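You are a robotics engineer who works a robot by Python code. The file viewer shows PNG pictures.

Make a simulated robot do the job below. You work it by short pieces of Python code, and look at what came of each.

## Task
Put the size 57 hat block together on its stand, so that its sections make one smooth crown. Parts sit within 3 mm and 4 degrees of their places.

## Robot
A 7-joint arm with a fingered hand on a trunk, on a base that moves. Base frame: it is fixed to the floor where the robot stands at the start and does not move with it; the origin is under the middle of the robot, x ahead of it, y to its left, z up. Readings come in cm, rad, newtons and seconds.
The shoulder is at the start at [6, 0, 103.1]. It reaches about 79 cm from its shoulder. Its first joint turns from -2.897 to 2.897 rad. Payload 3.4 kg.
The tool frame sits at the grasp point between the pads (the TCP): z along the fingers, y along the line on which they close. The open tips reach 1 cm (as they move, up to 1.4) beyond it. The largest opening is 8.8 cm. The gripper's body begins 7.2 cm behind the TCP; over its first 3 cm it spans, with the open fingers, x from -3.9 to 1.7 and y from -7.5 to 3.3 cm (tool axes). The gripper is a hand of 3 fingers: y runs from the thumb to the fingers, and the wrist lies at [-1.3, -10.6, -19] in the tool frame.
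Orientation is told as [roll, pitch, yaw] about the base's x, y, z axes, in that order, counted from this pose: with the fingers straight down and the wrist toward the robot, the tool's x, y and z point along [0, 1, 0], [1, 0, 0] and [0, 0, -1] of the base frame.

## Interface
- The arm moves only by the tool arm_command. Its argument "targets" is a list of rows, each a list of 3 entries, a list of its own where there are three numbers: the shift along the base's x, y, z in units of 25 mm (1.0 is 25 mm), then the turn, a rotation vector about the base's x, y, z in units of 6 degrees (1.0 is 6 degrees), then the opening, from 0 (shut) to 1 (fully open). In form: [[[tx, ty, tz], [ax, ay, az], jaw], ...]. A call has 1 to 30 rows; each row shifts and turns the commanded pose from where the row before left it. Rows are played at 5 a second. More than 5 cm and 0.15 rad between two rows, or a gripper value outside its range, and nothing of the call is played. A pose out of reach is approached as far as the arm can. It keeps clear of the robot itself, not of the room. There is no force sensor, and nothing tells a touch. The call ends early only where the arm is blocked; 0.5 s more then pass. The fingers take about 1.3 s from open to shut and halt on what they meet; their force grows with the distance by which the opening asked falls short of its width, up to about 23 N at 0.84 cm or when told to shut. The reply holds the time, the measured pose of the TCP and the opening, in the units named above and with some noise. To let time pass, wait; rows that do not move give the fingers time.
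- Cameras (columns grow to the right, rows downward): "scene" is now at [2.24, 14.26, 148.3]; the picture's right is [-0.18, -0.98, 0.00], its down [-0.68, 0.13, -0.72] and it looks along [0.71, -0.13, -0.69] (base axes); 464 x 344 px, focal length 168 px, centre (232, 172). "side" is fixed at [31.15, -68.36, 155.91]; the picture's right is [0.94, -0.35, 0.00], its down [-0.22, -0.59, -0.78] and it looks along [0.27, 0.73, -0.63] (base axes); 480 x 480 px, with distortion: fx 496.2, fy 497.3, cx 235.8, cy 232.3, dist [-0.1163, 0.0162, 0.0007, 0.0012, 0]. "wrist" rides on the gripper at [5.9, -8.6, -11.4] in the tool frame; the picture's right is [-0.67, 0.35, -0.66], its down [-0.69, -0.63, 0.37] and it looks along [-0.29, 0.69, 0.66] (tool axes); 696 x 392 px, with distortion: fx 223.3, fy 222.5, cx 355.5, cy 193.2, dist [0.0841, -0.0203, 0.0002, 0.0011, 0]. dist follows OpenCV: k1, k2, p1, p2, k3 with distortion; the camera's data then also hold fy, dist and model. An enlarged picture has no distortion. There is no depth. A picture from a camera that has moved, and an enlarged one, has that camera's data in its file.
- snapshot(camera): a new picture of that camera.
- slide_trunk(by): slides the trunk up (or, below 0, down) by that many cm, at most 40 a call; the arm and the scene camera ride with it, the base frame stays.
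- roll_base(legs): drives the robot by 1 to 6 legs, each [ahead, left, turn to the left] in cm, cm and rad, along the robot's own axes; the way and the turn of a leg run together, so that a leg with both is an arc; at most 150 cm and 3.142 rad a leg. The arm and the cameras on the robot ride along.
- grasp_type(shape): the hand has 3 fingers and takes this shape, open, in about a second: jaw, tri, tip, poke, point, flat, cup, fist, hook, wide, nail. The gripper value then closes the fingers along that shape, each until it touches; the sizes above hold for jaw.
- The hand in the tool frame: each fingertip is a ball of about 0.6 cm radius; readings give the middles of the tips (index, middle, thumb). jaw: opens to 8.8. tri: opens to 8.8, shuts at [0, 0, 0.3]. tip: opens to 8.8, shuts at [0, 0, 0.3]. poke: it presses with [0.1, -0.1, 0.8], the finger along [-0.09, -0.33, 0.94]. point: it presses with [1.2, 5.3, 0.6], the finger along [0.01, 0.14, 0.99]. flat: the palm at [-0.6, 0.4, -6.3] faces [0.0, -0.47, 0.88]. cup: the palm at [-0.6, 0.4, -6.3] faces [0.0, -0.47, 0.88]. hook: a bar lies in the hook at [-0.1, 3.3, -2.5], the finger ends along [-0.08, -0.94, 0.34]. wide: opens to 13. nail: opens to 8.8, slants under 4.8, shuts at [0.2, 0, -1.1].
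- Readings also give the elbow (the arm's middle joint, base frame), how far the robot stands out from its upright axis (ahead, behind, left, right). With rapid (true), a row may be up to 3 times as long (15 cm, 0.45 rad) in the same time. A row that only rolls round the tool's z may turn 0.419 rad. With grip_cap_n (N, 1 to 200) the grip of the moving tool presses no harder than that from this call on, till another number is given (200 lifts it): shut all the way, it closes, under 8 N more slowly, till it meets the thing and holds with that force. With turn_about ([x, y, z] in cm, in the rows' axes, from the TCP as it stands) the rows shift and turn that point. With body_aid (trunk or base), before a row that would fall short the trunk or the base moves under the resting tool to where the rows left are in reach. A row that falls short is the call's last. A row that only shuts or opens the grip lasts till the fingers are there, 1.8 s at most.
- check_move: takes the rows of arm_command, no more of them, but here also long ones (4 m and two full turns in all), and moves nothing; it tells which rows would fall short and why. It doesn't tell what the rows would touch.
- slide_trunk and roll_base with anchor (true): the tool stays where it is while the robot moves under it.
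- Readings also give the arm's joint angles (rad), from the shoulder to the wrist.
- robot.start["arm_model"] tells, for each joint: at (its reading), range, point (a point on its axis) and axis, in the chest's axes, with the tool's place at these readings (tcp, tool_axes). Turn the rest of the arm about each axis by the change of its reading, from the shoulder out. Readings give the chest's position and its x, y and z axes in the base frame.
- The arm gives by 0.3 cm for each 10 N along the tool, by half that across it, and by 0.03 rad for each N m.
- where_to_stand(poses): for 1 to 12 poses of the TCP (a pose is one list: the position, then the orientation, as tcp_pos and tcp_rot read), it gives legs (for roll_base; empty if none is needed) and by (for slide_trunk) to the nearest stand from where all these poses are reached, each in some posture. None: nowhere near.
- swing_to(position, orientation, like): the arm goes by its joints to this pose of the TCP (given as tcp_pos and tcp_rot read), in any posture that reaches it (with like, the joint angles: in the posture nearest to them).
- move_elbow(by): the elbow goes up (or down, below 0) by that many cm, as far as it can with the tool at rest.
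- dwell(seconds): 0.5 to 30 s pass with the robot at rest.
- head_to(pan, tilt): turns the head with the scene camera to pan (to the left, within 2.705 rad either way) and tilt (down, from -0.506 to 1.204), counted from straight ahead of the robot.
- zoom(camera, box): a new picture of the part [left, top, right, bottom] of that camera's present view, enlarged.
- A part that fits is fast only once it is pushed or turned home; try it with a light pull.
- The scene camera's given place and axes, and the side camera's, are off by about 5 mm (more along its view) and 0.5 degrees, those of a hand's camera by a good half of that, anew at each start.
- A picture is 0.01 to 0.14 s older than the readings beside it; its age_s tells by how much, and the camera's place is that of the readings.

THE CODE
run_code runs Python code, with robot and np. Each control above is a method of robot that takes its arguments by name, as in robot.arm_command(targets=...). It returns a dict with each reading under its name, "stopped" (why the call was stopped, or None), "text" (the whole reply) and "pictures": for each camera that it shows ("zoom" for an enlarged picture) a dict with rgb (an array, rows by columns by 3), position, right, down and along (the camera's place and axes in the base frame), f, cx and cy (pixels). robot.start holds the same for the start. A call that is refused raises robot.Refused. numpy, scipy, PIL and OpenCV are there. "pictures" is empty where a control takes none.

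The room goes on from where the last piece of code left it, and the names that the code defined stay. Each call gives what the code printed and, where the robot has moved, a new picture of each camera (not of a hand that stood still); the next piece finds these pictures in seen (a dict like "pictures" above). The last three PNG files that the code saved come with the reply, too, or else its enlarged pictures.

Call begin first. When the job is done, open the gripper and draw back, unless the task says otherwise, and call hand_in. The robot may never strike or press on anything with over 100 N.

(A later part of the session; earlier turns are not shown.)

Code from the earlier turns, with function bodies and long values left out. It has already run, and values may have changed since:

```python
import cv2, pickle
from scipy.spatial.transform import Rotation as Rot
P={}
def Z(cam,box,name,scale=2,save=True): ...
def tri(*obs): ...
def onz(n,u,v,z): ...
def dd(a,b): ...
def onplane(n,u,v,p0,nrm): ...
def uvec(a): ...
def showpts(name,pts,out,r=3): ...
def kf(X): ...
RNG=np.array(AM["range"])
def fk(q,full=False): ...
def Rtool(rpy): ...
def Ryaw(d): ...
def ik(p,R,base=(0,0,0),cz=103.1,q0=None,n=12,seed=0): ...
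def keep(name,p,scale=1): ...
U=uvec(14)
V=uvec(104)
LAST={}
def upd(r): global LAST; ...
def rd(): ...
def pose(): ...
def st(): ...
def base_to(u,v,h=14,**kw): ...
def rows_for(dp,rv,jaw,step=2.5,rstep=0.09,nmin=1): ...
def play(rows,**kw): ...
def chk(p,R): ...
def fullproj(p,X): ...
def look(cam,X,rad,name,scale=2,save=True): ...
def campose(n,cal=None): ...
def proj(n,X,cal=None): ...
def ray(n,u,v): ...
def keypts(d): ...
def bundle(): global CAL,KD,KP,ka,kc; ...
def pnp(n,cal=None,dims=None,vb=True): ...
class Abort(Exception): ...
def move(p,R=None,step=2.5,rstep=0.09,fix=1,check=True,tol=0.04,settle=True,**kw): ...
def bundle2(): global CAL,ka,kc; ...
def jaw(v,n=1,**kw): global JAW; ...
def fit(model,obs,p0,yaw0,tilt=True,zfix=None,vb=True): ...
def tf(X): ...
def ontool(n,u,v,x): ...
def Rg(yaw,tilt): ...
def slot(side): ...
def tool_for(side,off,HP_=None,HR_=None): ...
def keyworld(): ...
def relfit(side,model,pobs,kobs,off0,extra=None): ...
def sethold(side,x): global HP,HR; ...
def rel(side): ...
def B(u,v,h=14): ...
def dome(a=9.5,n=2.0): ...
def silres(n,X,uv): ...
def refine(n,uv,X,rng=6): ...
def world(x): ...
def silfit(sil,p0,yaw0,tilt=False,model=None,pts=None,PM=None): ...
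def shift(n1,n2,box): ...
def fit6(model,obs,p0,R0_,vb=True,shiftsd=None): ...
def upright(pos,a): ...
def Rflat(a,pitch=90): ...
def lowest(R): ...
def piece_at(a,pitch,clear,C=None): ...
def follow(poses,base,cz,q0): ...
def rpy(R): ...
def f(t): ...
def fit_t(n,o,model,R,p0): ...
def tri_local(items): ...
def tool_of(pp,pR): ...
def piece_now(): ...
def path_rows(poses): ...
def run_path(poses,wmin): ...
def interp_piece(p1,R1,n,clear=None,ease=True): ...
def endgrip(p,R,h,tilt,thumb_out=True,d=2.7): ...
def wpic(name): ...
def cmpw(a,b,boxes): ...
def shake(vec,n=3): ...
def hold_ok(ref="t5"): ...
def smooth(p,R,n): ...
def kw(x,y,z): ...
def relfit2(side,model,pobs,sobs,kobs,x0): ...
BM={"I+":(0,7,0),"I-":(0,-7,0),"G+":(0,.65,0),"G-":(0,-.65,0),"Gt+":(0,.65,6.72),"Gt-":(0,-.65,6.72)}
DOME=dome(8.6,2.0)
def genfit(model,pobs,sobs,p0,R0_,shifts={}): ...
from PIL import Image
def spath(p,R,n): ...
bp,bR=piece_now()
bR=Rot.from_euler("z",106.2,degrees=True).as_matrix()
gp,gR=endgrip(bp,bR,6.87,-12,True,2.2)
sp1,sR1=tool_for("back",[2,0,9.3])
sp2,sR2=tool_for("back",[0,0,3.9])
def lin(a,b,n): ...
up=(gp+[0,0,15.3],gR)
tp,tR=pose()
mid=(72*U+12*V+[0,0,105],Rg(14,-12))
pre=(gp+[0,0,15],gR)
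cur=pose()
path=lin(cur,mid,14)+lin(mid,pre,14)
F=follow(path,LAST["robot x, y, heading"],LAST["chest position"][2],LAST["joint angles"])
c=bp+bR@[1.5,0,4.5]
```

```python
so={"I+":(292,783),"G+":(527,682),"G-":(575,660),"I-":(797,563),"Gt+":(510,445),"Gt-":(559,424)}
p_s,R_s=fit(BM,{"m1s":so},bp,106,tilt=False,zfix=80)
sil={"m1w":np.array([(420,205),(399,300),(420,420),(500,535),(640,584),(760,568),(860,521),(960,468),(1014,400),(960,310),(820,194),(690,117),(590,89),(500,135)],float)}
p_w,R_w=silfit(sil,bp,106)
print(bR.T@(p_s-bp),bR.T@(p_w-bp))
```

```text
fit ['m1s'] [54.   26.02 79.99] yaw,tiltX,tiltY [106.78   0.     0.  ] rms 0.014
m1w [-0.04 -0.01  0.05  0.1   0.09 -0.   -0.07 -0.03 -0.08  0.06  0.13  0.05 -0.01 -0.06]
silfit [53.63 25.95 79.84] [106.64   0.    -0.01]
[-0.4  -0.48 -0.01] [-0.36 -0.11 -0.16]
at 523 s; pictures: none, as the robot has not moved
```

```python
jaw(0.85)
bp=p_w.copy(); bR=R_w.copy()
gp,gR=endgrip(bp,bR,6.87,-12,True,2.2)
move(gp+[0,0,4.5],gR,step=1.5); st()
c=bp+bR@[1.5,0,6]
look("side",c,9,"m2s"); look("wrist",c-[0,0,1],8,"m2w")
def overlay(n,X,out=None,col=(255,0,0)):
    im=np.array(Image.open(n+".png").convert("RGB")); uv=proj(n,X).astype(np.float32)
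    h=cv2.convexHull(uv).astype(np.int32); cv2.polylines(im,[h],True,col,1); Image.fromarray(im).save((out or n+"_o")+".png")
overlay("m2w",DOME@bR.T+bp)
```

```text
jaw 0.85 w 7.34 [[0.52, 4.27, 0.33], [-0.91, 4.32, 0.37], [0.08, -4.49, 0.19]]
  fix [-0.14  0.12  0.04] [-0.04  0.05  0.25]
err [ 0.17  0.04 -0.  ] [-0.04  0.05  0.25]
tcp [52.83, 28.02, 91.21] rot deg [  0.06 -11.97 -73.63] w 7.34 q [-0.97, 0.798, -0.572, 1.613, -0.382, 1.244, 2.197] elbow [24.92, 28.36, 124.67] base [10.57, 8.35, 0.245] cz 108.69
at 528 s; pictures: scene, wrist, side, m2s.png, m2w.png, m2w_o.png
```

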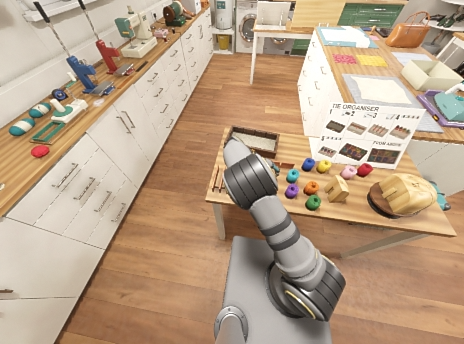

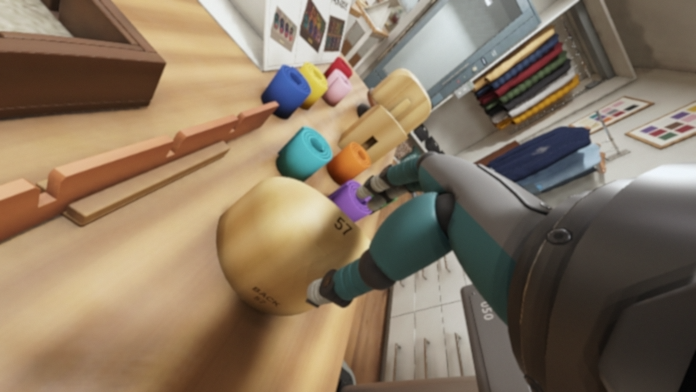

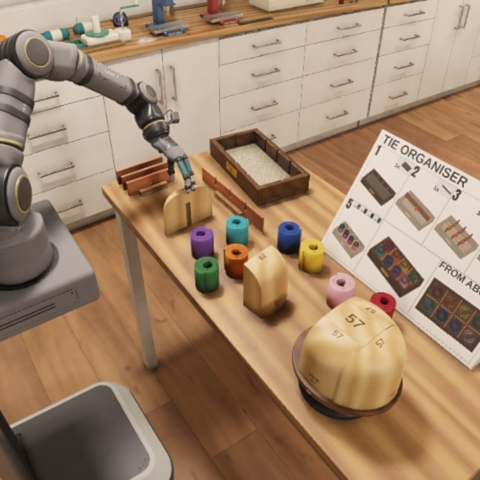

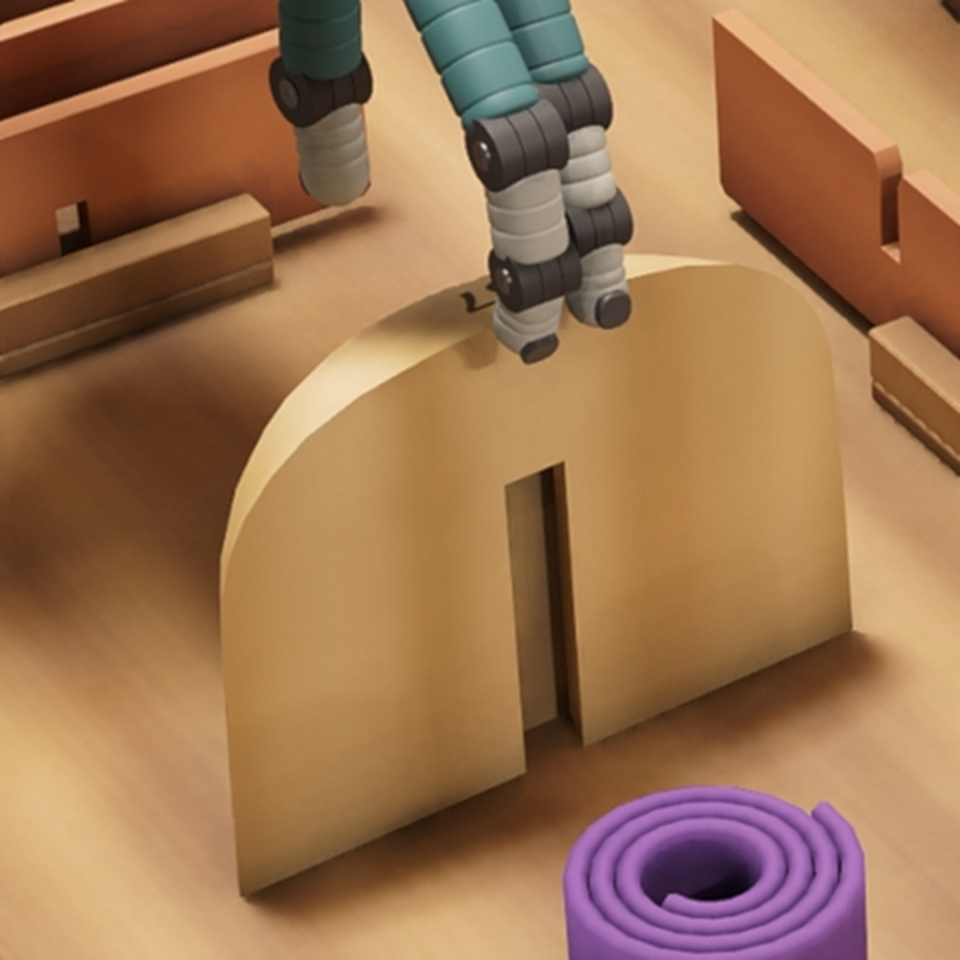

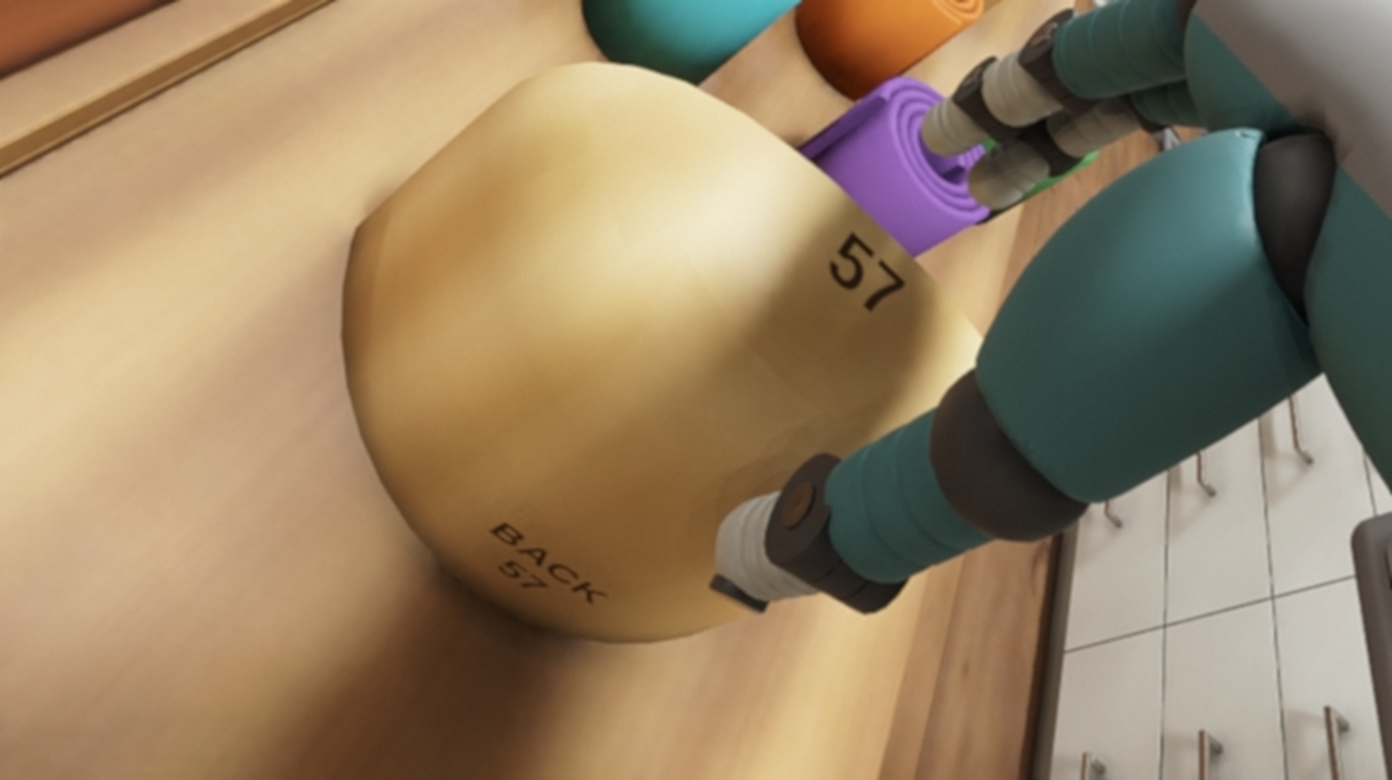

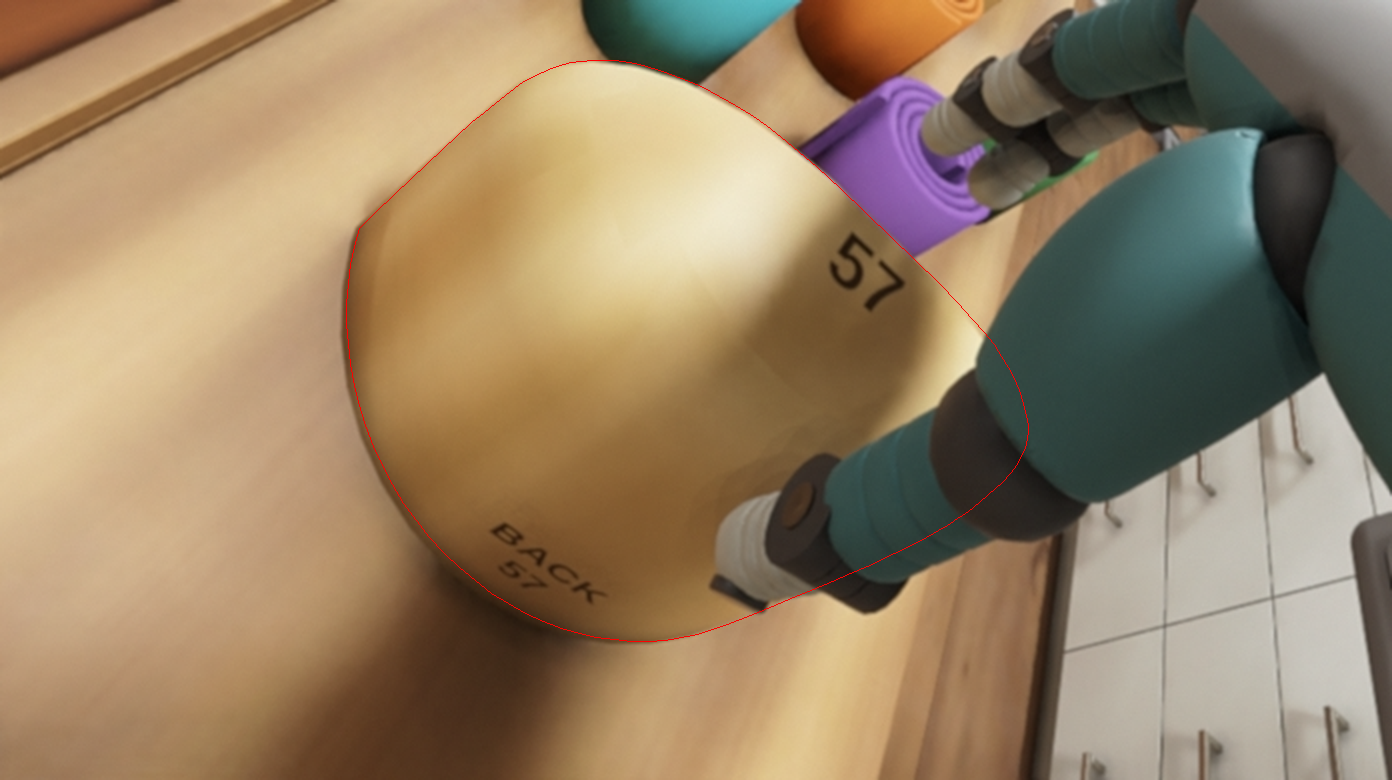

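```python
move(gp,gR,step=1.0); jaw(0.58); st()
look("side",c,7,"m3s"); look("wrist",c-[0,0,1],8,"m3w")
overlay("m3w",DOME@bR.T+bp)
tp,tR=pose()
def tips_in(p,R):
    tp,tR=pose(); return (np.array(LAST["fingertips"])@tR.T+tp-p)@R
print(tips_in(bp,bR)); print("side",tips_in(p_s,R_s))
print(proj("m3s",np.array(LAST["fingertips"])@tR.T+tp), proj("m3s",np.array(LAST["fingertips"])@tR.T+tp+p_s-bp))
```

```text
fix [-0.03 -0.19 -0.03] [-0.03 -0.18 -0.04]
err [-0.02 -0.01 -0.04] [-0.14 -0.22 -0.16]
jaw 0.58 w 5.18 [[0.48, 3.11, 0.24], [-0.91, 3.17, 0.3], [-0.02, -3.16, 0.31]]
tcp [53.03, 28.05, 86.72] rot deg [ -0.17 -11.8  -73.17] w 5.18 q [-0.944, 0.908, -0.543, 1.592, -0.354, 1.168, 2.236] elbow [26.05, 29.85, 122.35] base [10.57, 8.35, 0.245] cz 108.69
[[-0.9  -0.51  7.28]
 [-0.98  0.88  7.24]
 [ 5.22  0.01  5.93]]
side [[-0.86 -0.14  7.13]
 [-0.94  1.25  7.09]
 [ 5.26  0.37  5.78]]
[[587.93 474.15]
 [508.74 512.77]
 [340.32 368.74]] [[610.66 457.95]
 [531.63 496.45]
 [362.33 353.17]]
at 533 s; pictures: scene, wrist, side, m3s.png, m3w.png, m3w_o.png
```

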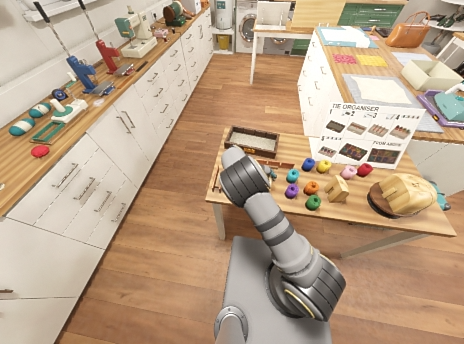

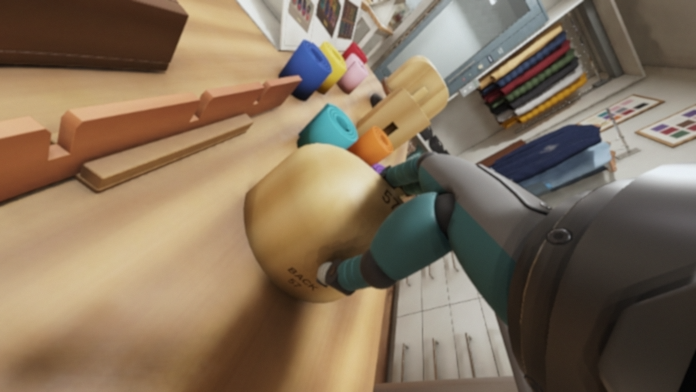

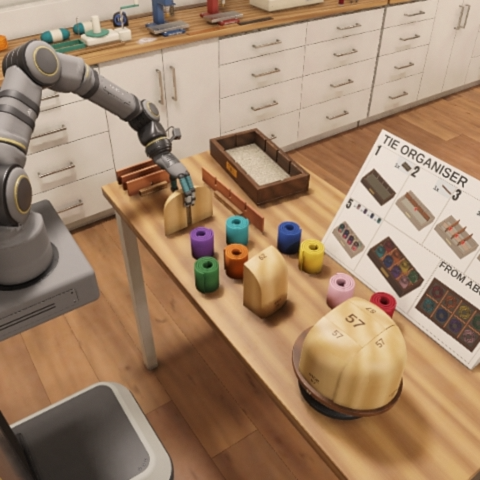

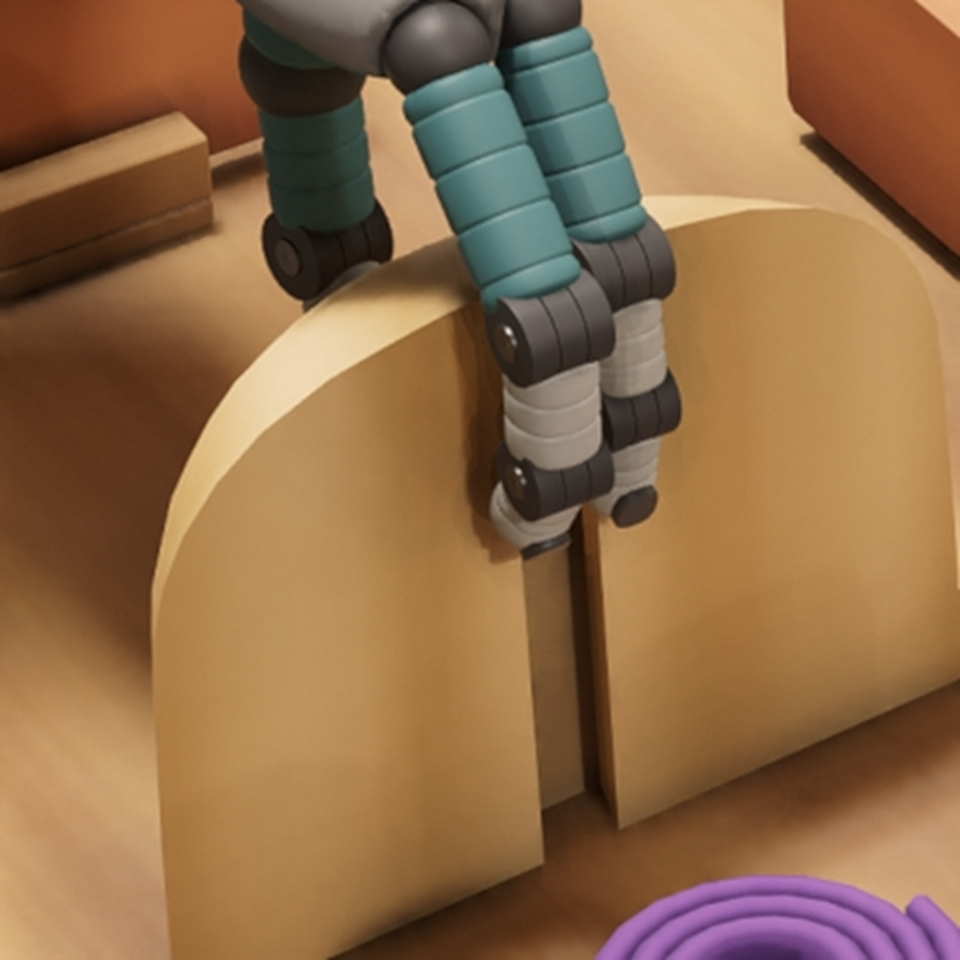

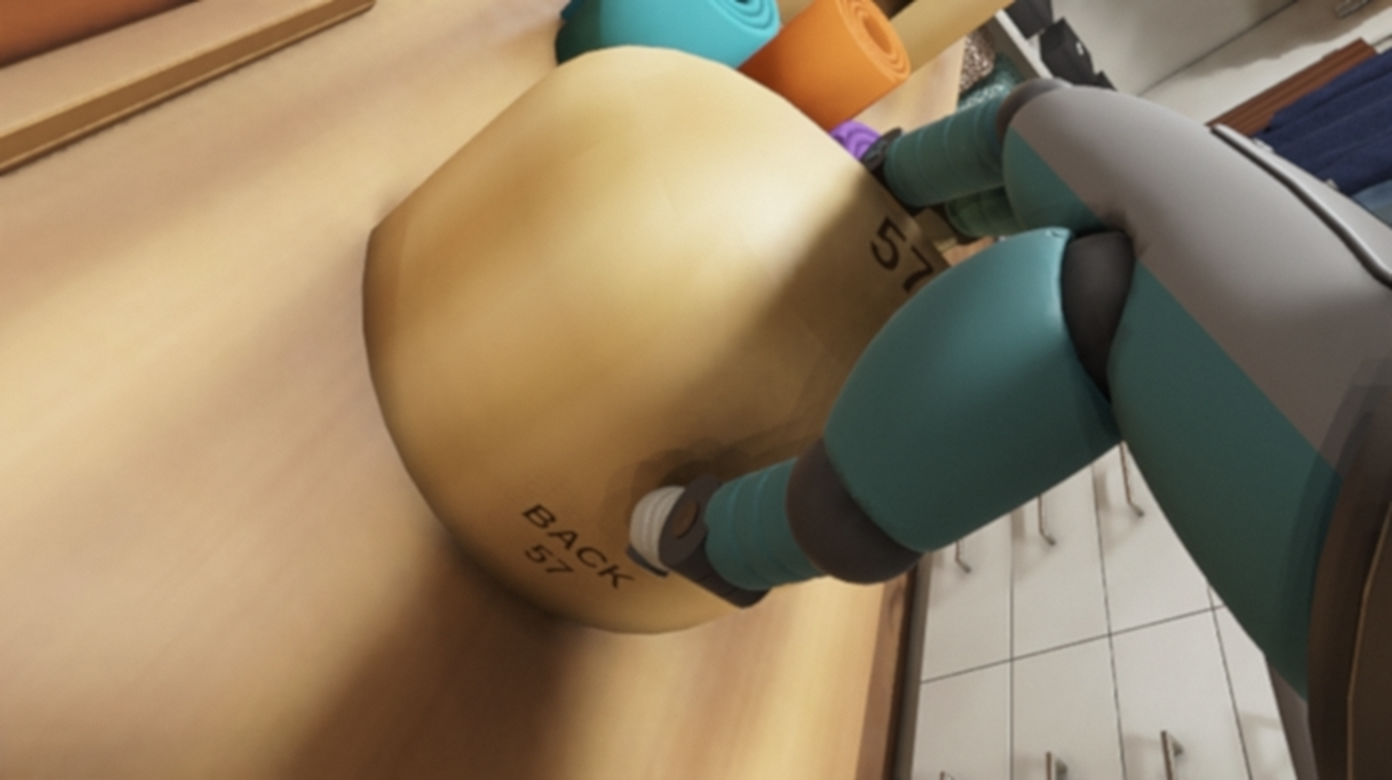

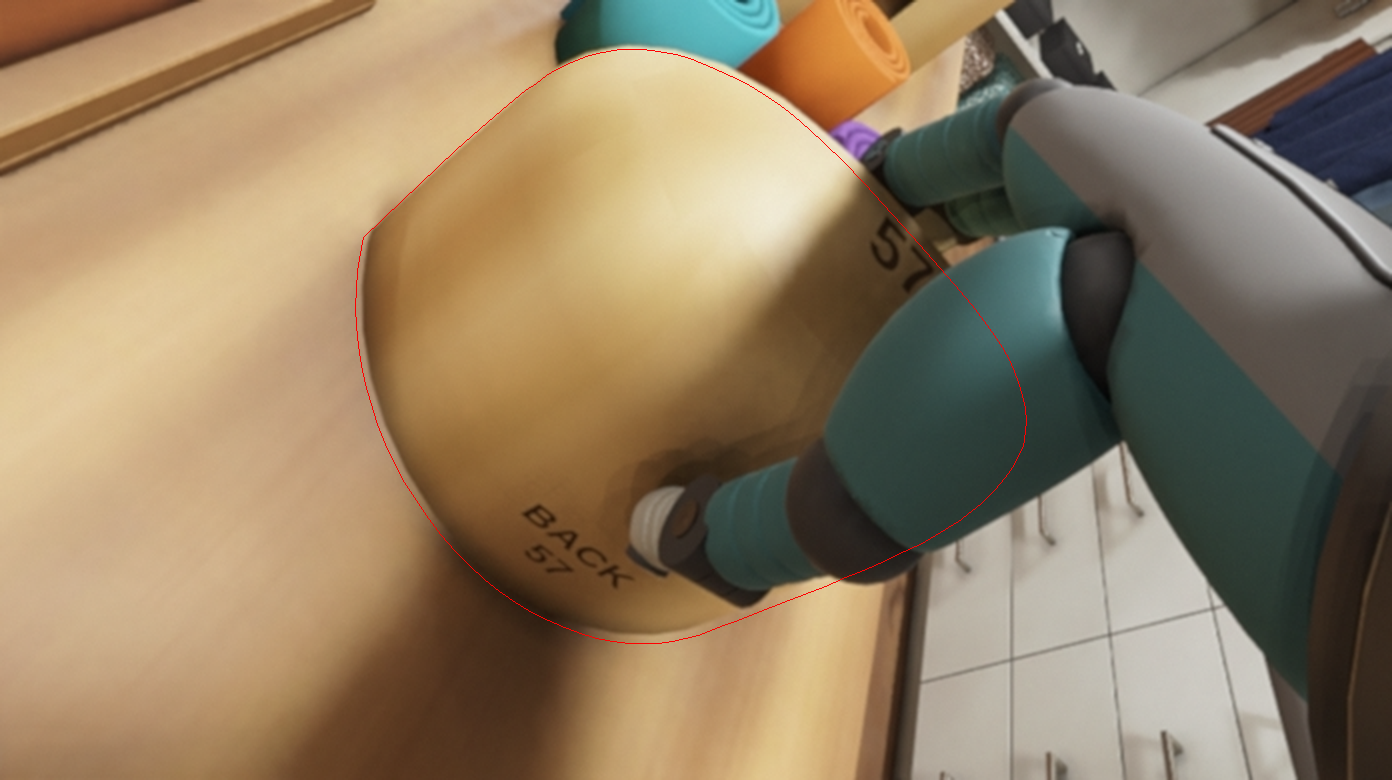

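```python
sil={"m3w":np.array([(375,229),(363,300),(380,410),(450,540),(550,614),(640,632),(450,160),(540,80),(630,46),(735,70),(830,135)],float)}
p3,R3=silfit(sil,bp,106.6)
print(tips_in(p3,R3))
for uv in [(528,515),(622,490)]:
    o,d=ray("m3s",*uv); ol=R_s.T@(o-p_s); dl=R_s.T@d
    for X in (-0.7,-0.9): print(uv,ol+dl*(X-ol[0])/dl[0])
print(proj("m3s",np.array([BM[k] for k in ("G+","G-","Gt+","Gt-")])@R_s.T+p_s))
```

```text
m3w [ 0.01 -0.03  0.01  0.15  0.   -0.05 -0.01  0.01 -0.01  0.    0.01]
silfit [53.67 25.82 79.96] [107.72  -0.     0.  ]
[[-0.78 -0.5   7.16]
 [-0.83  0.89  7.11]
 [ 5.35 -0.09  5.81]]
(528, 515) [-0.7   0.8   6.72]
(528, 515) [-0.9   0.92  6.88]
(622, 490) [-0.7  -0.79  6.48]
(622, 490) [-0.9  -0.67  6.65]
[[538.03 856.07]
 [611.33 824.02]
 [510.58 488.57]
 [586.63 457.29]]
at 533 s; pictures: none, as the robot has not moved
```

```python
tp,tR=pose(); move(tp+[0,0,0.1],tR,fix=0)
wpic("g0")
jaw(0.5,grip_cap_n=8); jaw(0.0,grip_cap_n=20); st()
wpic("g1")
bq=(bp+p3)/2; tp,tR=pose(); HP,HR=tR.T@(bq-tp),tR.T@Rot.from_euler("z",106.8,degrees=True).as_matrix()
look("side",c,7,"m4s")
move(tp+[0,0,1.2],tR,step=0.4,fix=0); st(); print(LAST["fingertips"])
wpic("g2")
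look("side",c,9,"m5s"); look("wrist",c,8,"m5w")
pp,pR=piece_now(); overlay("m5w",DOME@pR.T+pp)
```

```text
err [-0.08  0.02  0.12] [0. 0. 0.]
jaw 0.5 w 4.36 [[0.5, 2.82, 0.26], [-0.95, 2.74, 0.43], [0.02, -2.87, 0.35]]
jaw 0.0 w 3.76 [[0.54, 2.58, 0.25], [-0.93, 2.64, 0.34], [0.07, -2.63, 0.29]]
tcp [53.01, 28.07, 86.9] rot deg [ -0.11 -11.63 -73.28] w 3.76 q [-0.944, 0.902, -0.543, 1.593, -0.354, 1.166, 2.234] elbow [26.12, 29.92, 122.48] base [10.57, 8.35, 0.245] cz 108.69
err [ 0.11 -0.05  0.07] [ 0.13 -0.02 -0.1 ]
tcp [52.9, 28.12, 88.03] rot deg [ -0.17 -11.75 -73.17] w 3.62 q [-0.953, 0.873, -0.552, 1.606, -0.363, 1.185, 2.224] elbow [25.55, 29.74, 123.47] base [10.57, 8.35, 0.245] cz 108.69
[[0.49, 2.52, 0.32], [-0.93, 2.64, 0.34], [0.07, -2.63, 0.29]]
at 539 s; pictures: scene, wrist, side, m5s.png, m5w.png, m5w_o.png
```

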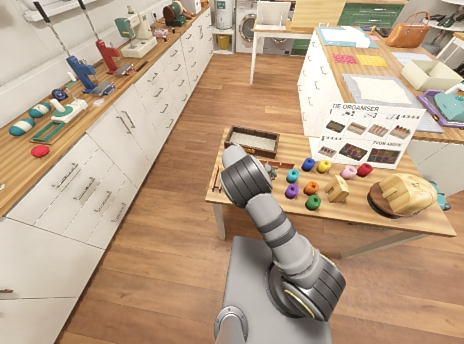

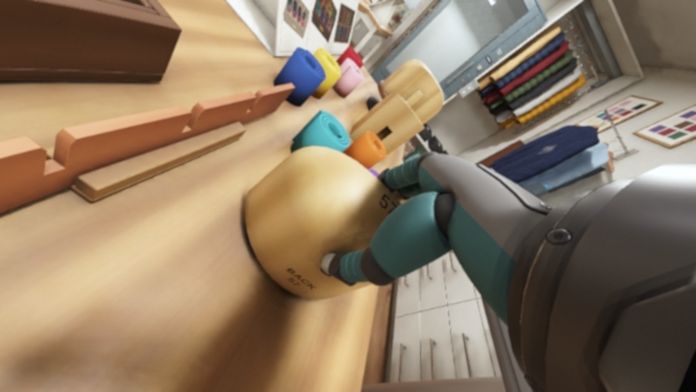

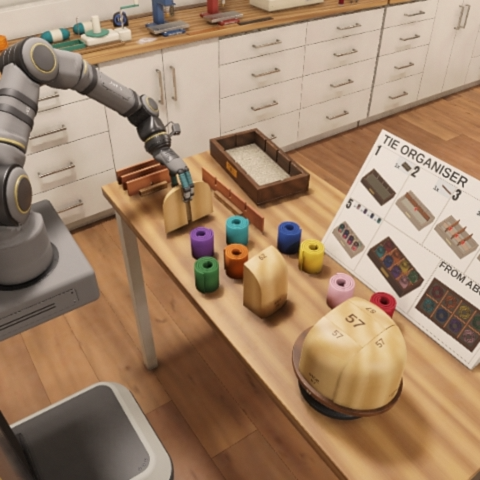

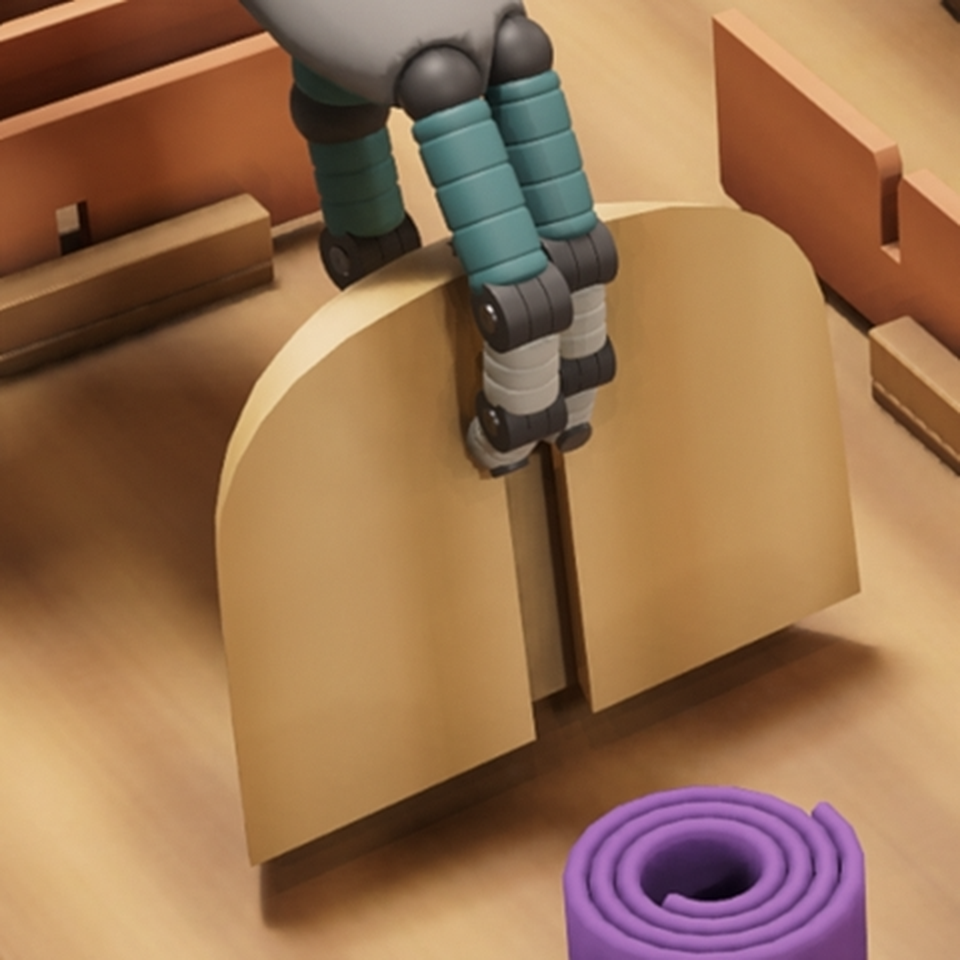

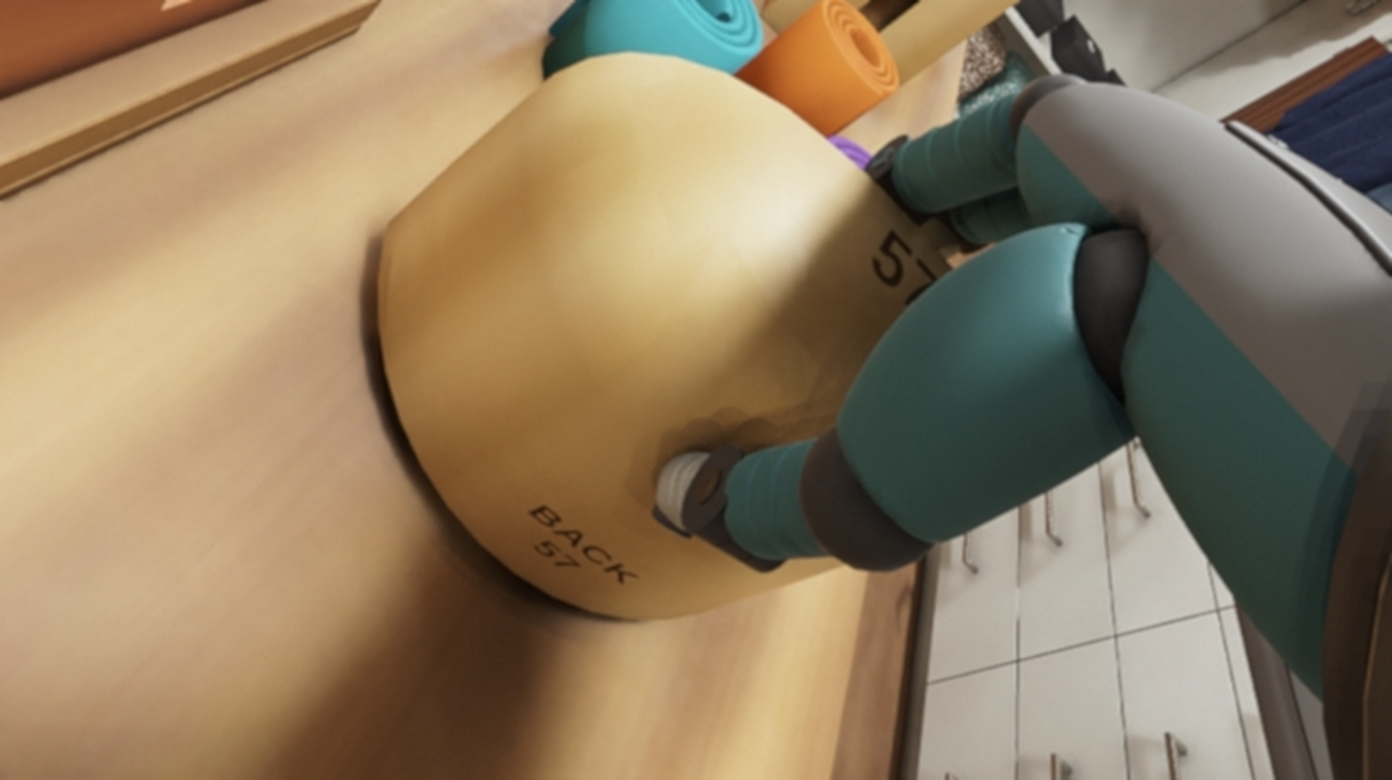

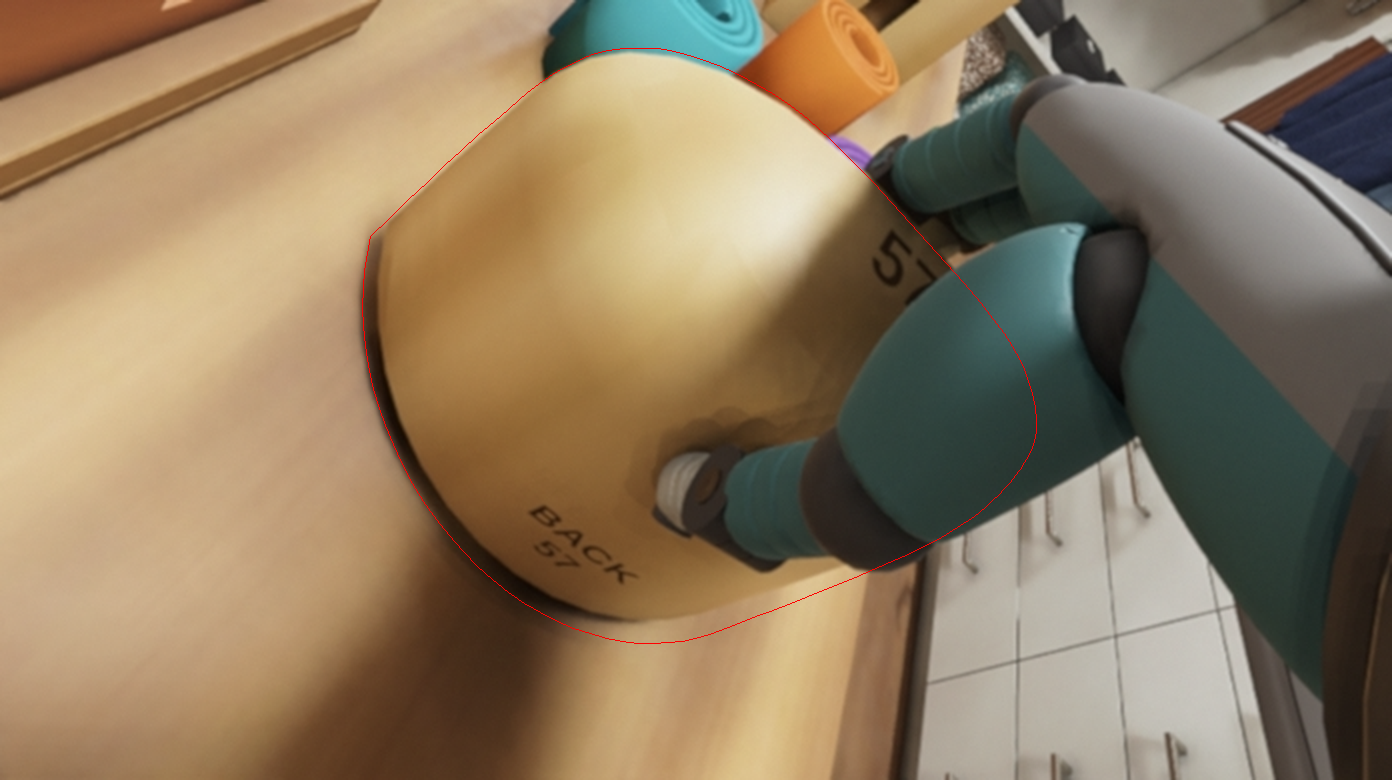

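```python
pobs={"m5s":{"I+":(252,866),"G+":(536,740),"G-":(594,713),"I-":(860,591)}}
sobs={"m5s":np.array([(216,530),(232,440),(280,352),(345,288),(420,250),(640,201),(730,207),(795,240),(825,300)],float),
"m5w":np.array([(388,225),(378,300),(400,410),(470,530),(560,600),(640,620),(720,607),(800,578),(460,155),(545,82),(630,53),(735,76),(825,136)],float)}
p5,R5=genfit(BM,pobs,sobs,pp,pR,shifts={"m5s":p_s-bq})
print(pp,tips_in(p5,R5))
BXB=None
robot.dwell(seconds=2); rd(); wpic("g3")
Image.fromarray(P["g3"]["rgb"]).save("g3.png"); print(LAST["gripper_width"])
```

```text
m5s [0.06 0.02 0.04 0.  ]
m5s sil [-0.01 -0.03 -0.01  0.05 -0.01  0.03 -0.01  0.    0.04]
m5w sil [-0.08 -0.01 -0.02  0.05  0.1   0.05 -0.01 -0.1  -0.05 -0.03 -0.08 -0.01  0.02]
genfit [53.74 25.32 81.09] ypr [108.01   4.22  -0.14]
[53.55 25.92 81.04] [[-0.15 -0.52  7.14]
 [-0.24  0.9   7.15]
 [ 4.97 -0.2   6.5 ]]
3.57
at 542 s; pictures: scene, wrist, side, g3.png
```

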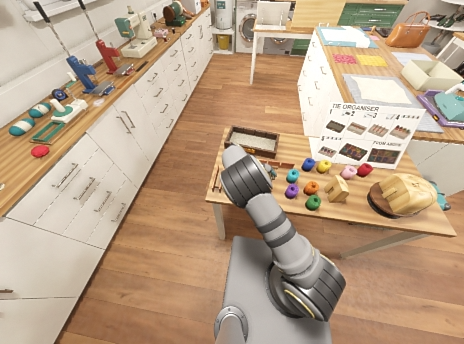

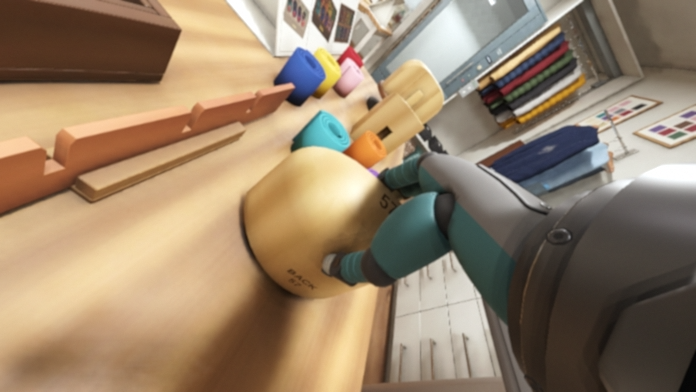

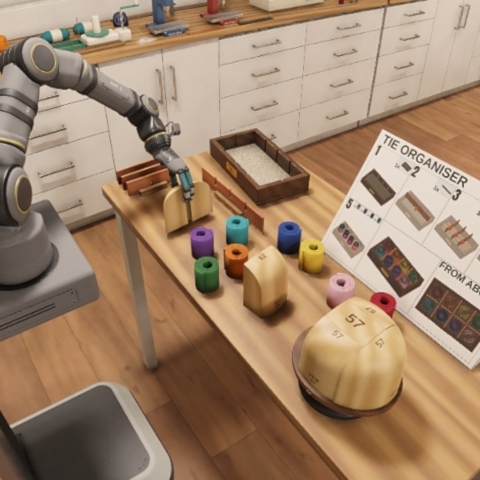

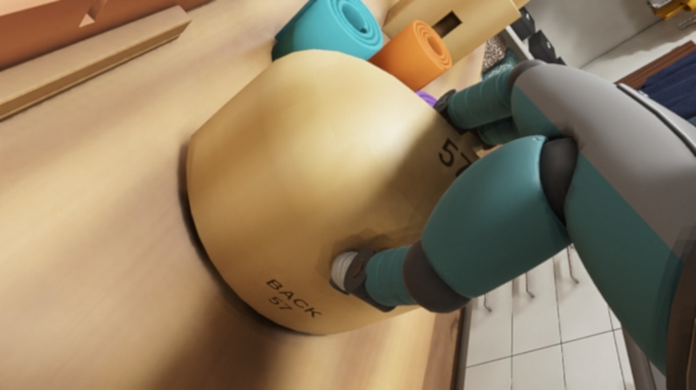

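```python
BXK=[(262,275,326,322),(434,136,462,170)]
print(cmpw("g0","g1",BXK),cmpw("g1","g2",BXK),cmpw("g2","g3",BXK))
```

```text
[(-0.8, 1.0, 0.89), (-0.4, 2.6, 0.99)] [(-0.6, -2.0, 0.78), (-2.8, 5.4, 0.93)] [(1.6, 1.2, 0.95), (0.2, 0.0, 1.0)]
at 542 s; pictures: none, as the robot has not moved
```

```python
tp0,tR0=pose()
a=(tp0,tR0); b=(tp0+7*V+[0,0,0.3],tR0)
def sp2(a,b,n):
    rv=Rot.from_matrix(b[1]@a[1].T).as_rotvec(); out=[]
    for k in range(1,n+1):
        s=k/n; s=0.3*s+0.7*(3*s*s-2*s**3); out.append((a[0]+(b[0]-a[0])*s,Rot.from_rotvec(rv*s).as_matrix()@a[1]))
    return out
run_path(sp2(a,b,7)+sp2(b,a,7),3.0); wpic("g4"); print(cmpw("g3","g4",BXK))
run_path(sp2(pose(),b,7)+sp2(b,a,7),3.0); wpic("g5"); print(cmpw("g4","g5",BXK))
```

```text
tcp [53.15, 27.97, 87.92] rot deg [ -0.17 -11.75 -73.17] w 3.54 q [-0.955, 0.876, -0.557, 1.602, -0.358, 1.183, 2.22] elbow [25.62, 29.63, 123.12] base [10.57, 8.35, 0.245] cz 108.69
[(-0.6, -0.4, 0.98), (-0.6, 0.6, 1.0)]
tcp [52.58, 28.13, 88.2] rot deg [ -0.17 -11.75 -73.17] w 3.54 q [-0.967, 0.866, -0.562, 1.614, -0.356, 1.187, 2.224] elbow [25.64, 29.57, 123.33] base [10.57, 8.35, 0.245] cz 108.69
[(0.6, 0.4, 0.97), (-0.4, 1.2, 1.0)]
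at 549 s; pictures: scene, wrist, side, 880_zoom.png, 884_zoom.png
```

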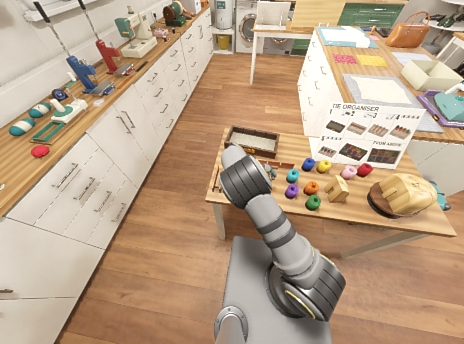

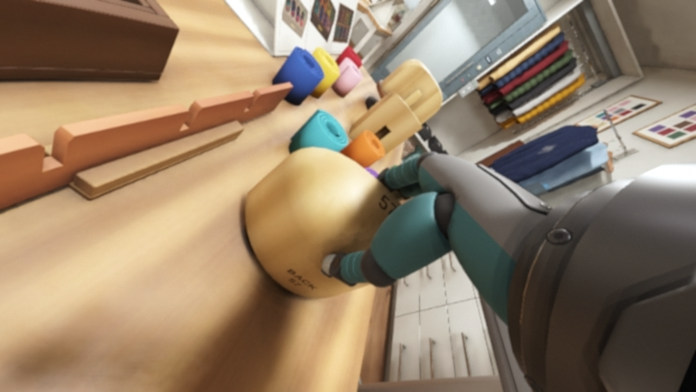

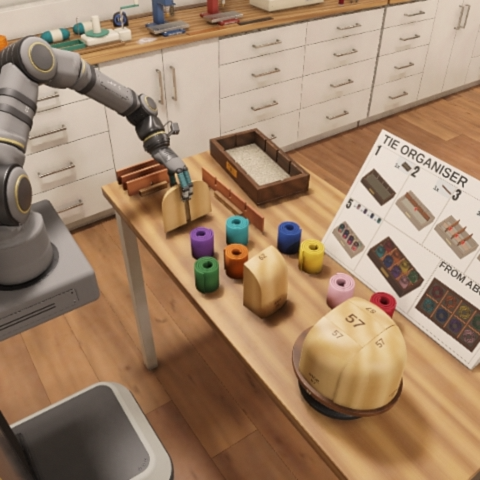

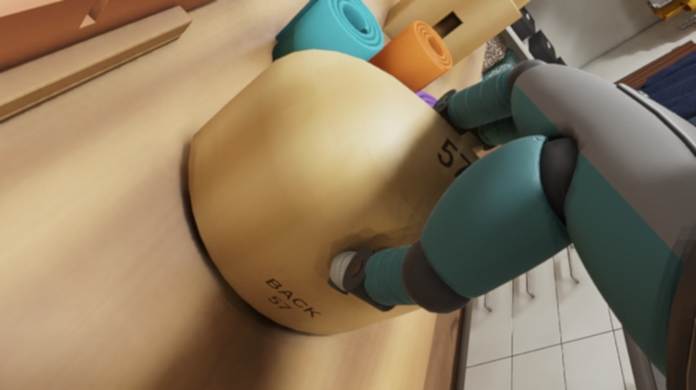

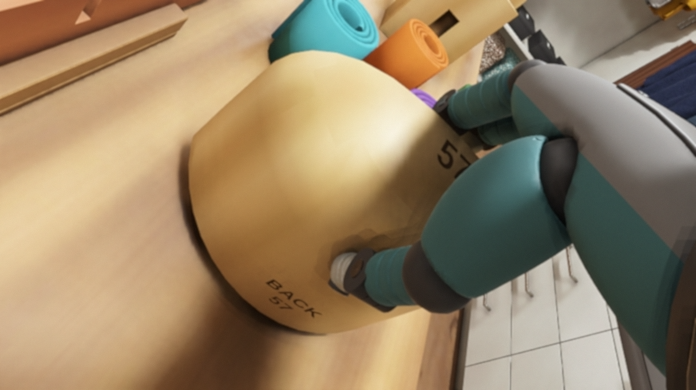

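```python
tp,tR=P["m5w"]["tcp"],P["m5w"]["R"]; HP,HR=tR.T@(p5-tp),tR.T@R5
sp,sR=slot("back"); pp,pR=piece_now()
t1=tool_of(np.array([pp[0],pp[1],94.8]),sR)
run_path(sp2(pose(),t1,12),3.0); wpic("g6"); print(cmpw("g5","g6",BXK))
pp,pR=piece_now(); c=pp+pR@[1.5,0,5]
look("side",c,9,"m6s"); look("wrist",c,8,"m6w"); overlay("m6w",DOME@pR.T+pp)
t2=tool_for("back",[2.5,0,8.5]); path=sp2(pose(),t2,30)
F=follow(path,LAST["robot x, y, heading"],LAST["chest position"][2],LAST["joint angles"]); print(F[::4].round(2),F[-1].round(2))
print(robot.check_move(targets=path_rows(path))["text"])
```

```text
tcp [52.93, 27.63, 101.75] rot deg [ -0.34  -7.68 -72.65] w 3.47 q [-1.0, 0.534, -0.642, 1.604, -0.424, 1.401, 2.035] elbow [22.84, 24.26, 129.66] base [10.57, 8.35, 0.245] cz 108.69
[(-1.2, -1.6, 0.86), (-1.6, -1.0, 1.0)]
[[-1.01  0.52 -0.64  1.63 -0.43  1.4   2.04  0.  ]
 [-0.96  0.45 -0.67  1.73 -0.49  1.32  2.01  0.  ]
 [-0.88  0.37 -0.72  1.84 -0.58  1.2   1.95  0.  ]
 [-0.74  0.32 -0.78  1.9  -0.65  1.05  1.85  0.  ]
 [-0.55  0.35 -0.82  1.89 -0.65  0.89  1.68  0.  ]
 [-0.3   0.43 -0.81  1.79 -0.57  0.75  1.48  0.  ]
 [-0.07  0.53 -0.75  1.65 -0.46  0.67  1.29  0.  ]
 [ 0.09  0.6  -0.69  1.54 -0.38  0.65  1.17  0.  ]] [ 0.11  0.61 -0.68  1.52 -0.37  0.65  1.15  0.  ]
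every row is in reach
fingertips at the last pose, as now bent (base frame): [[64.9, -20.5, 101.9], [63.5, -21.1, 101.9], [62.9, -15.9, 101.2]]
at 553 s; pictures: scene, wrist, side, m6s.png, m6w.png, m6w_o.png
```

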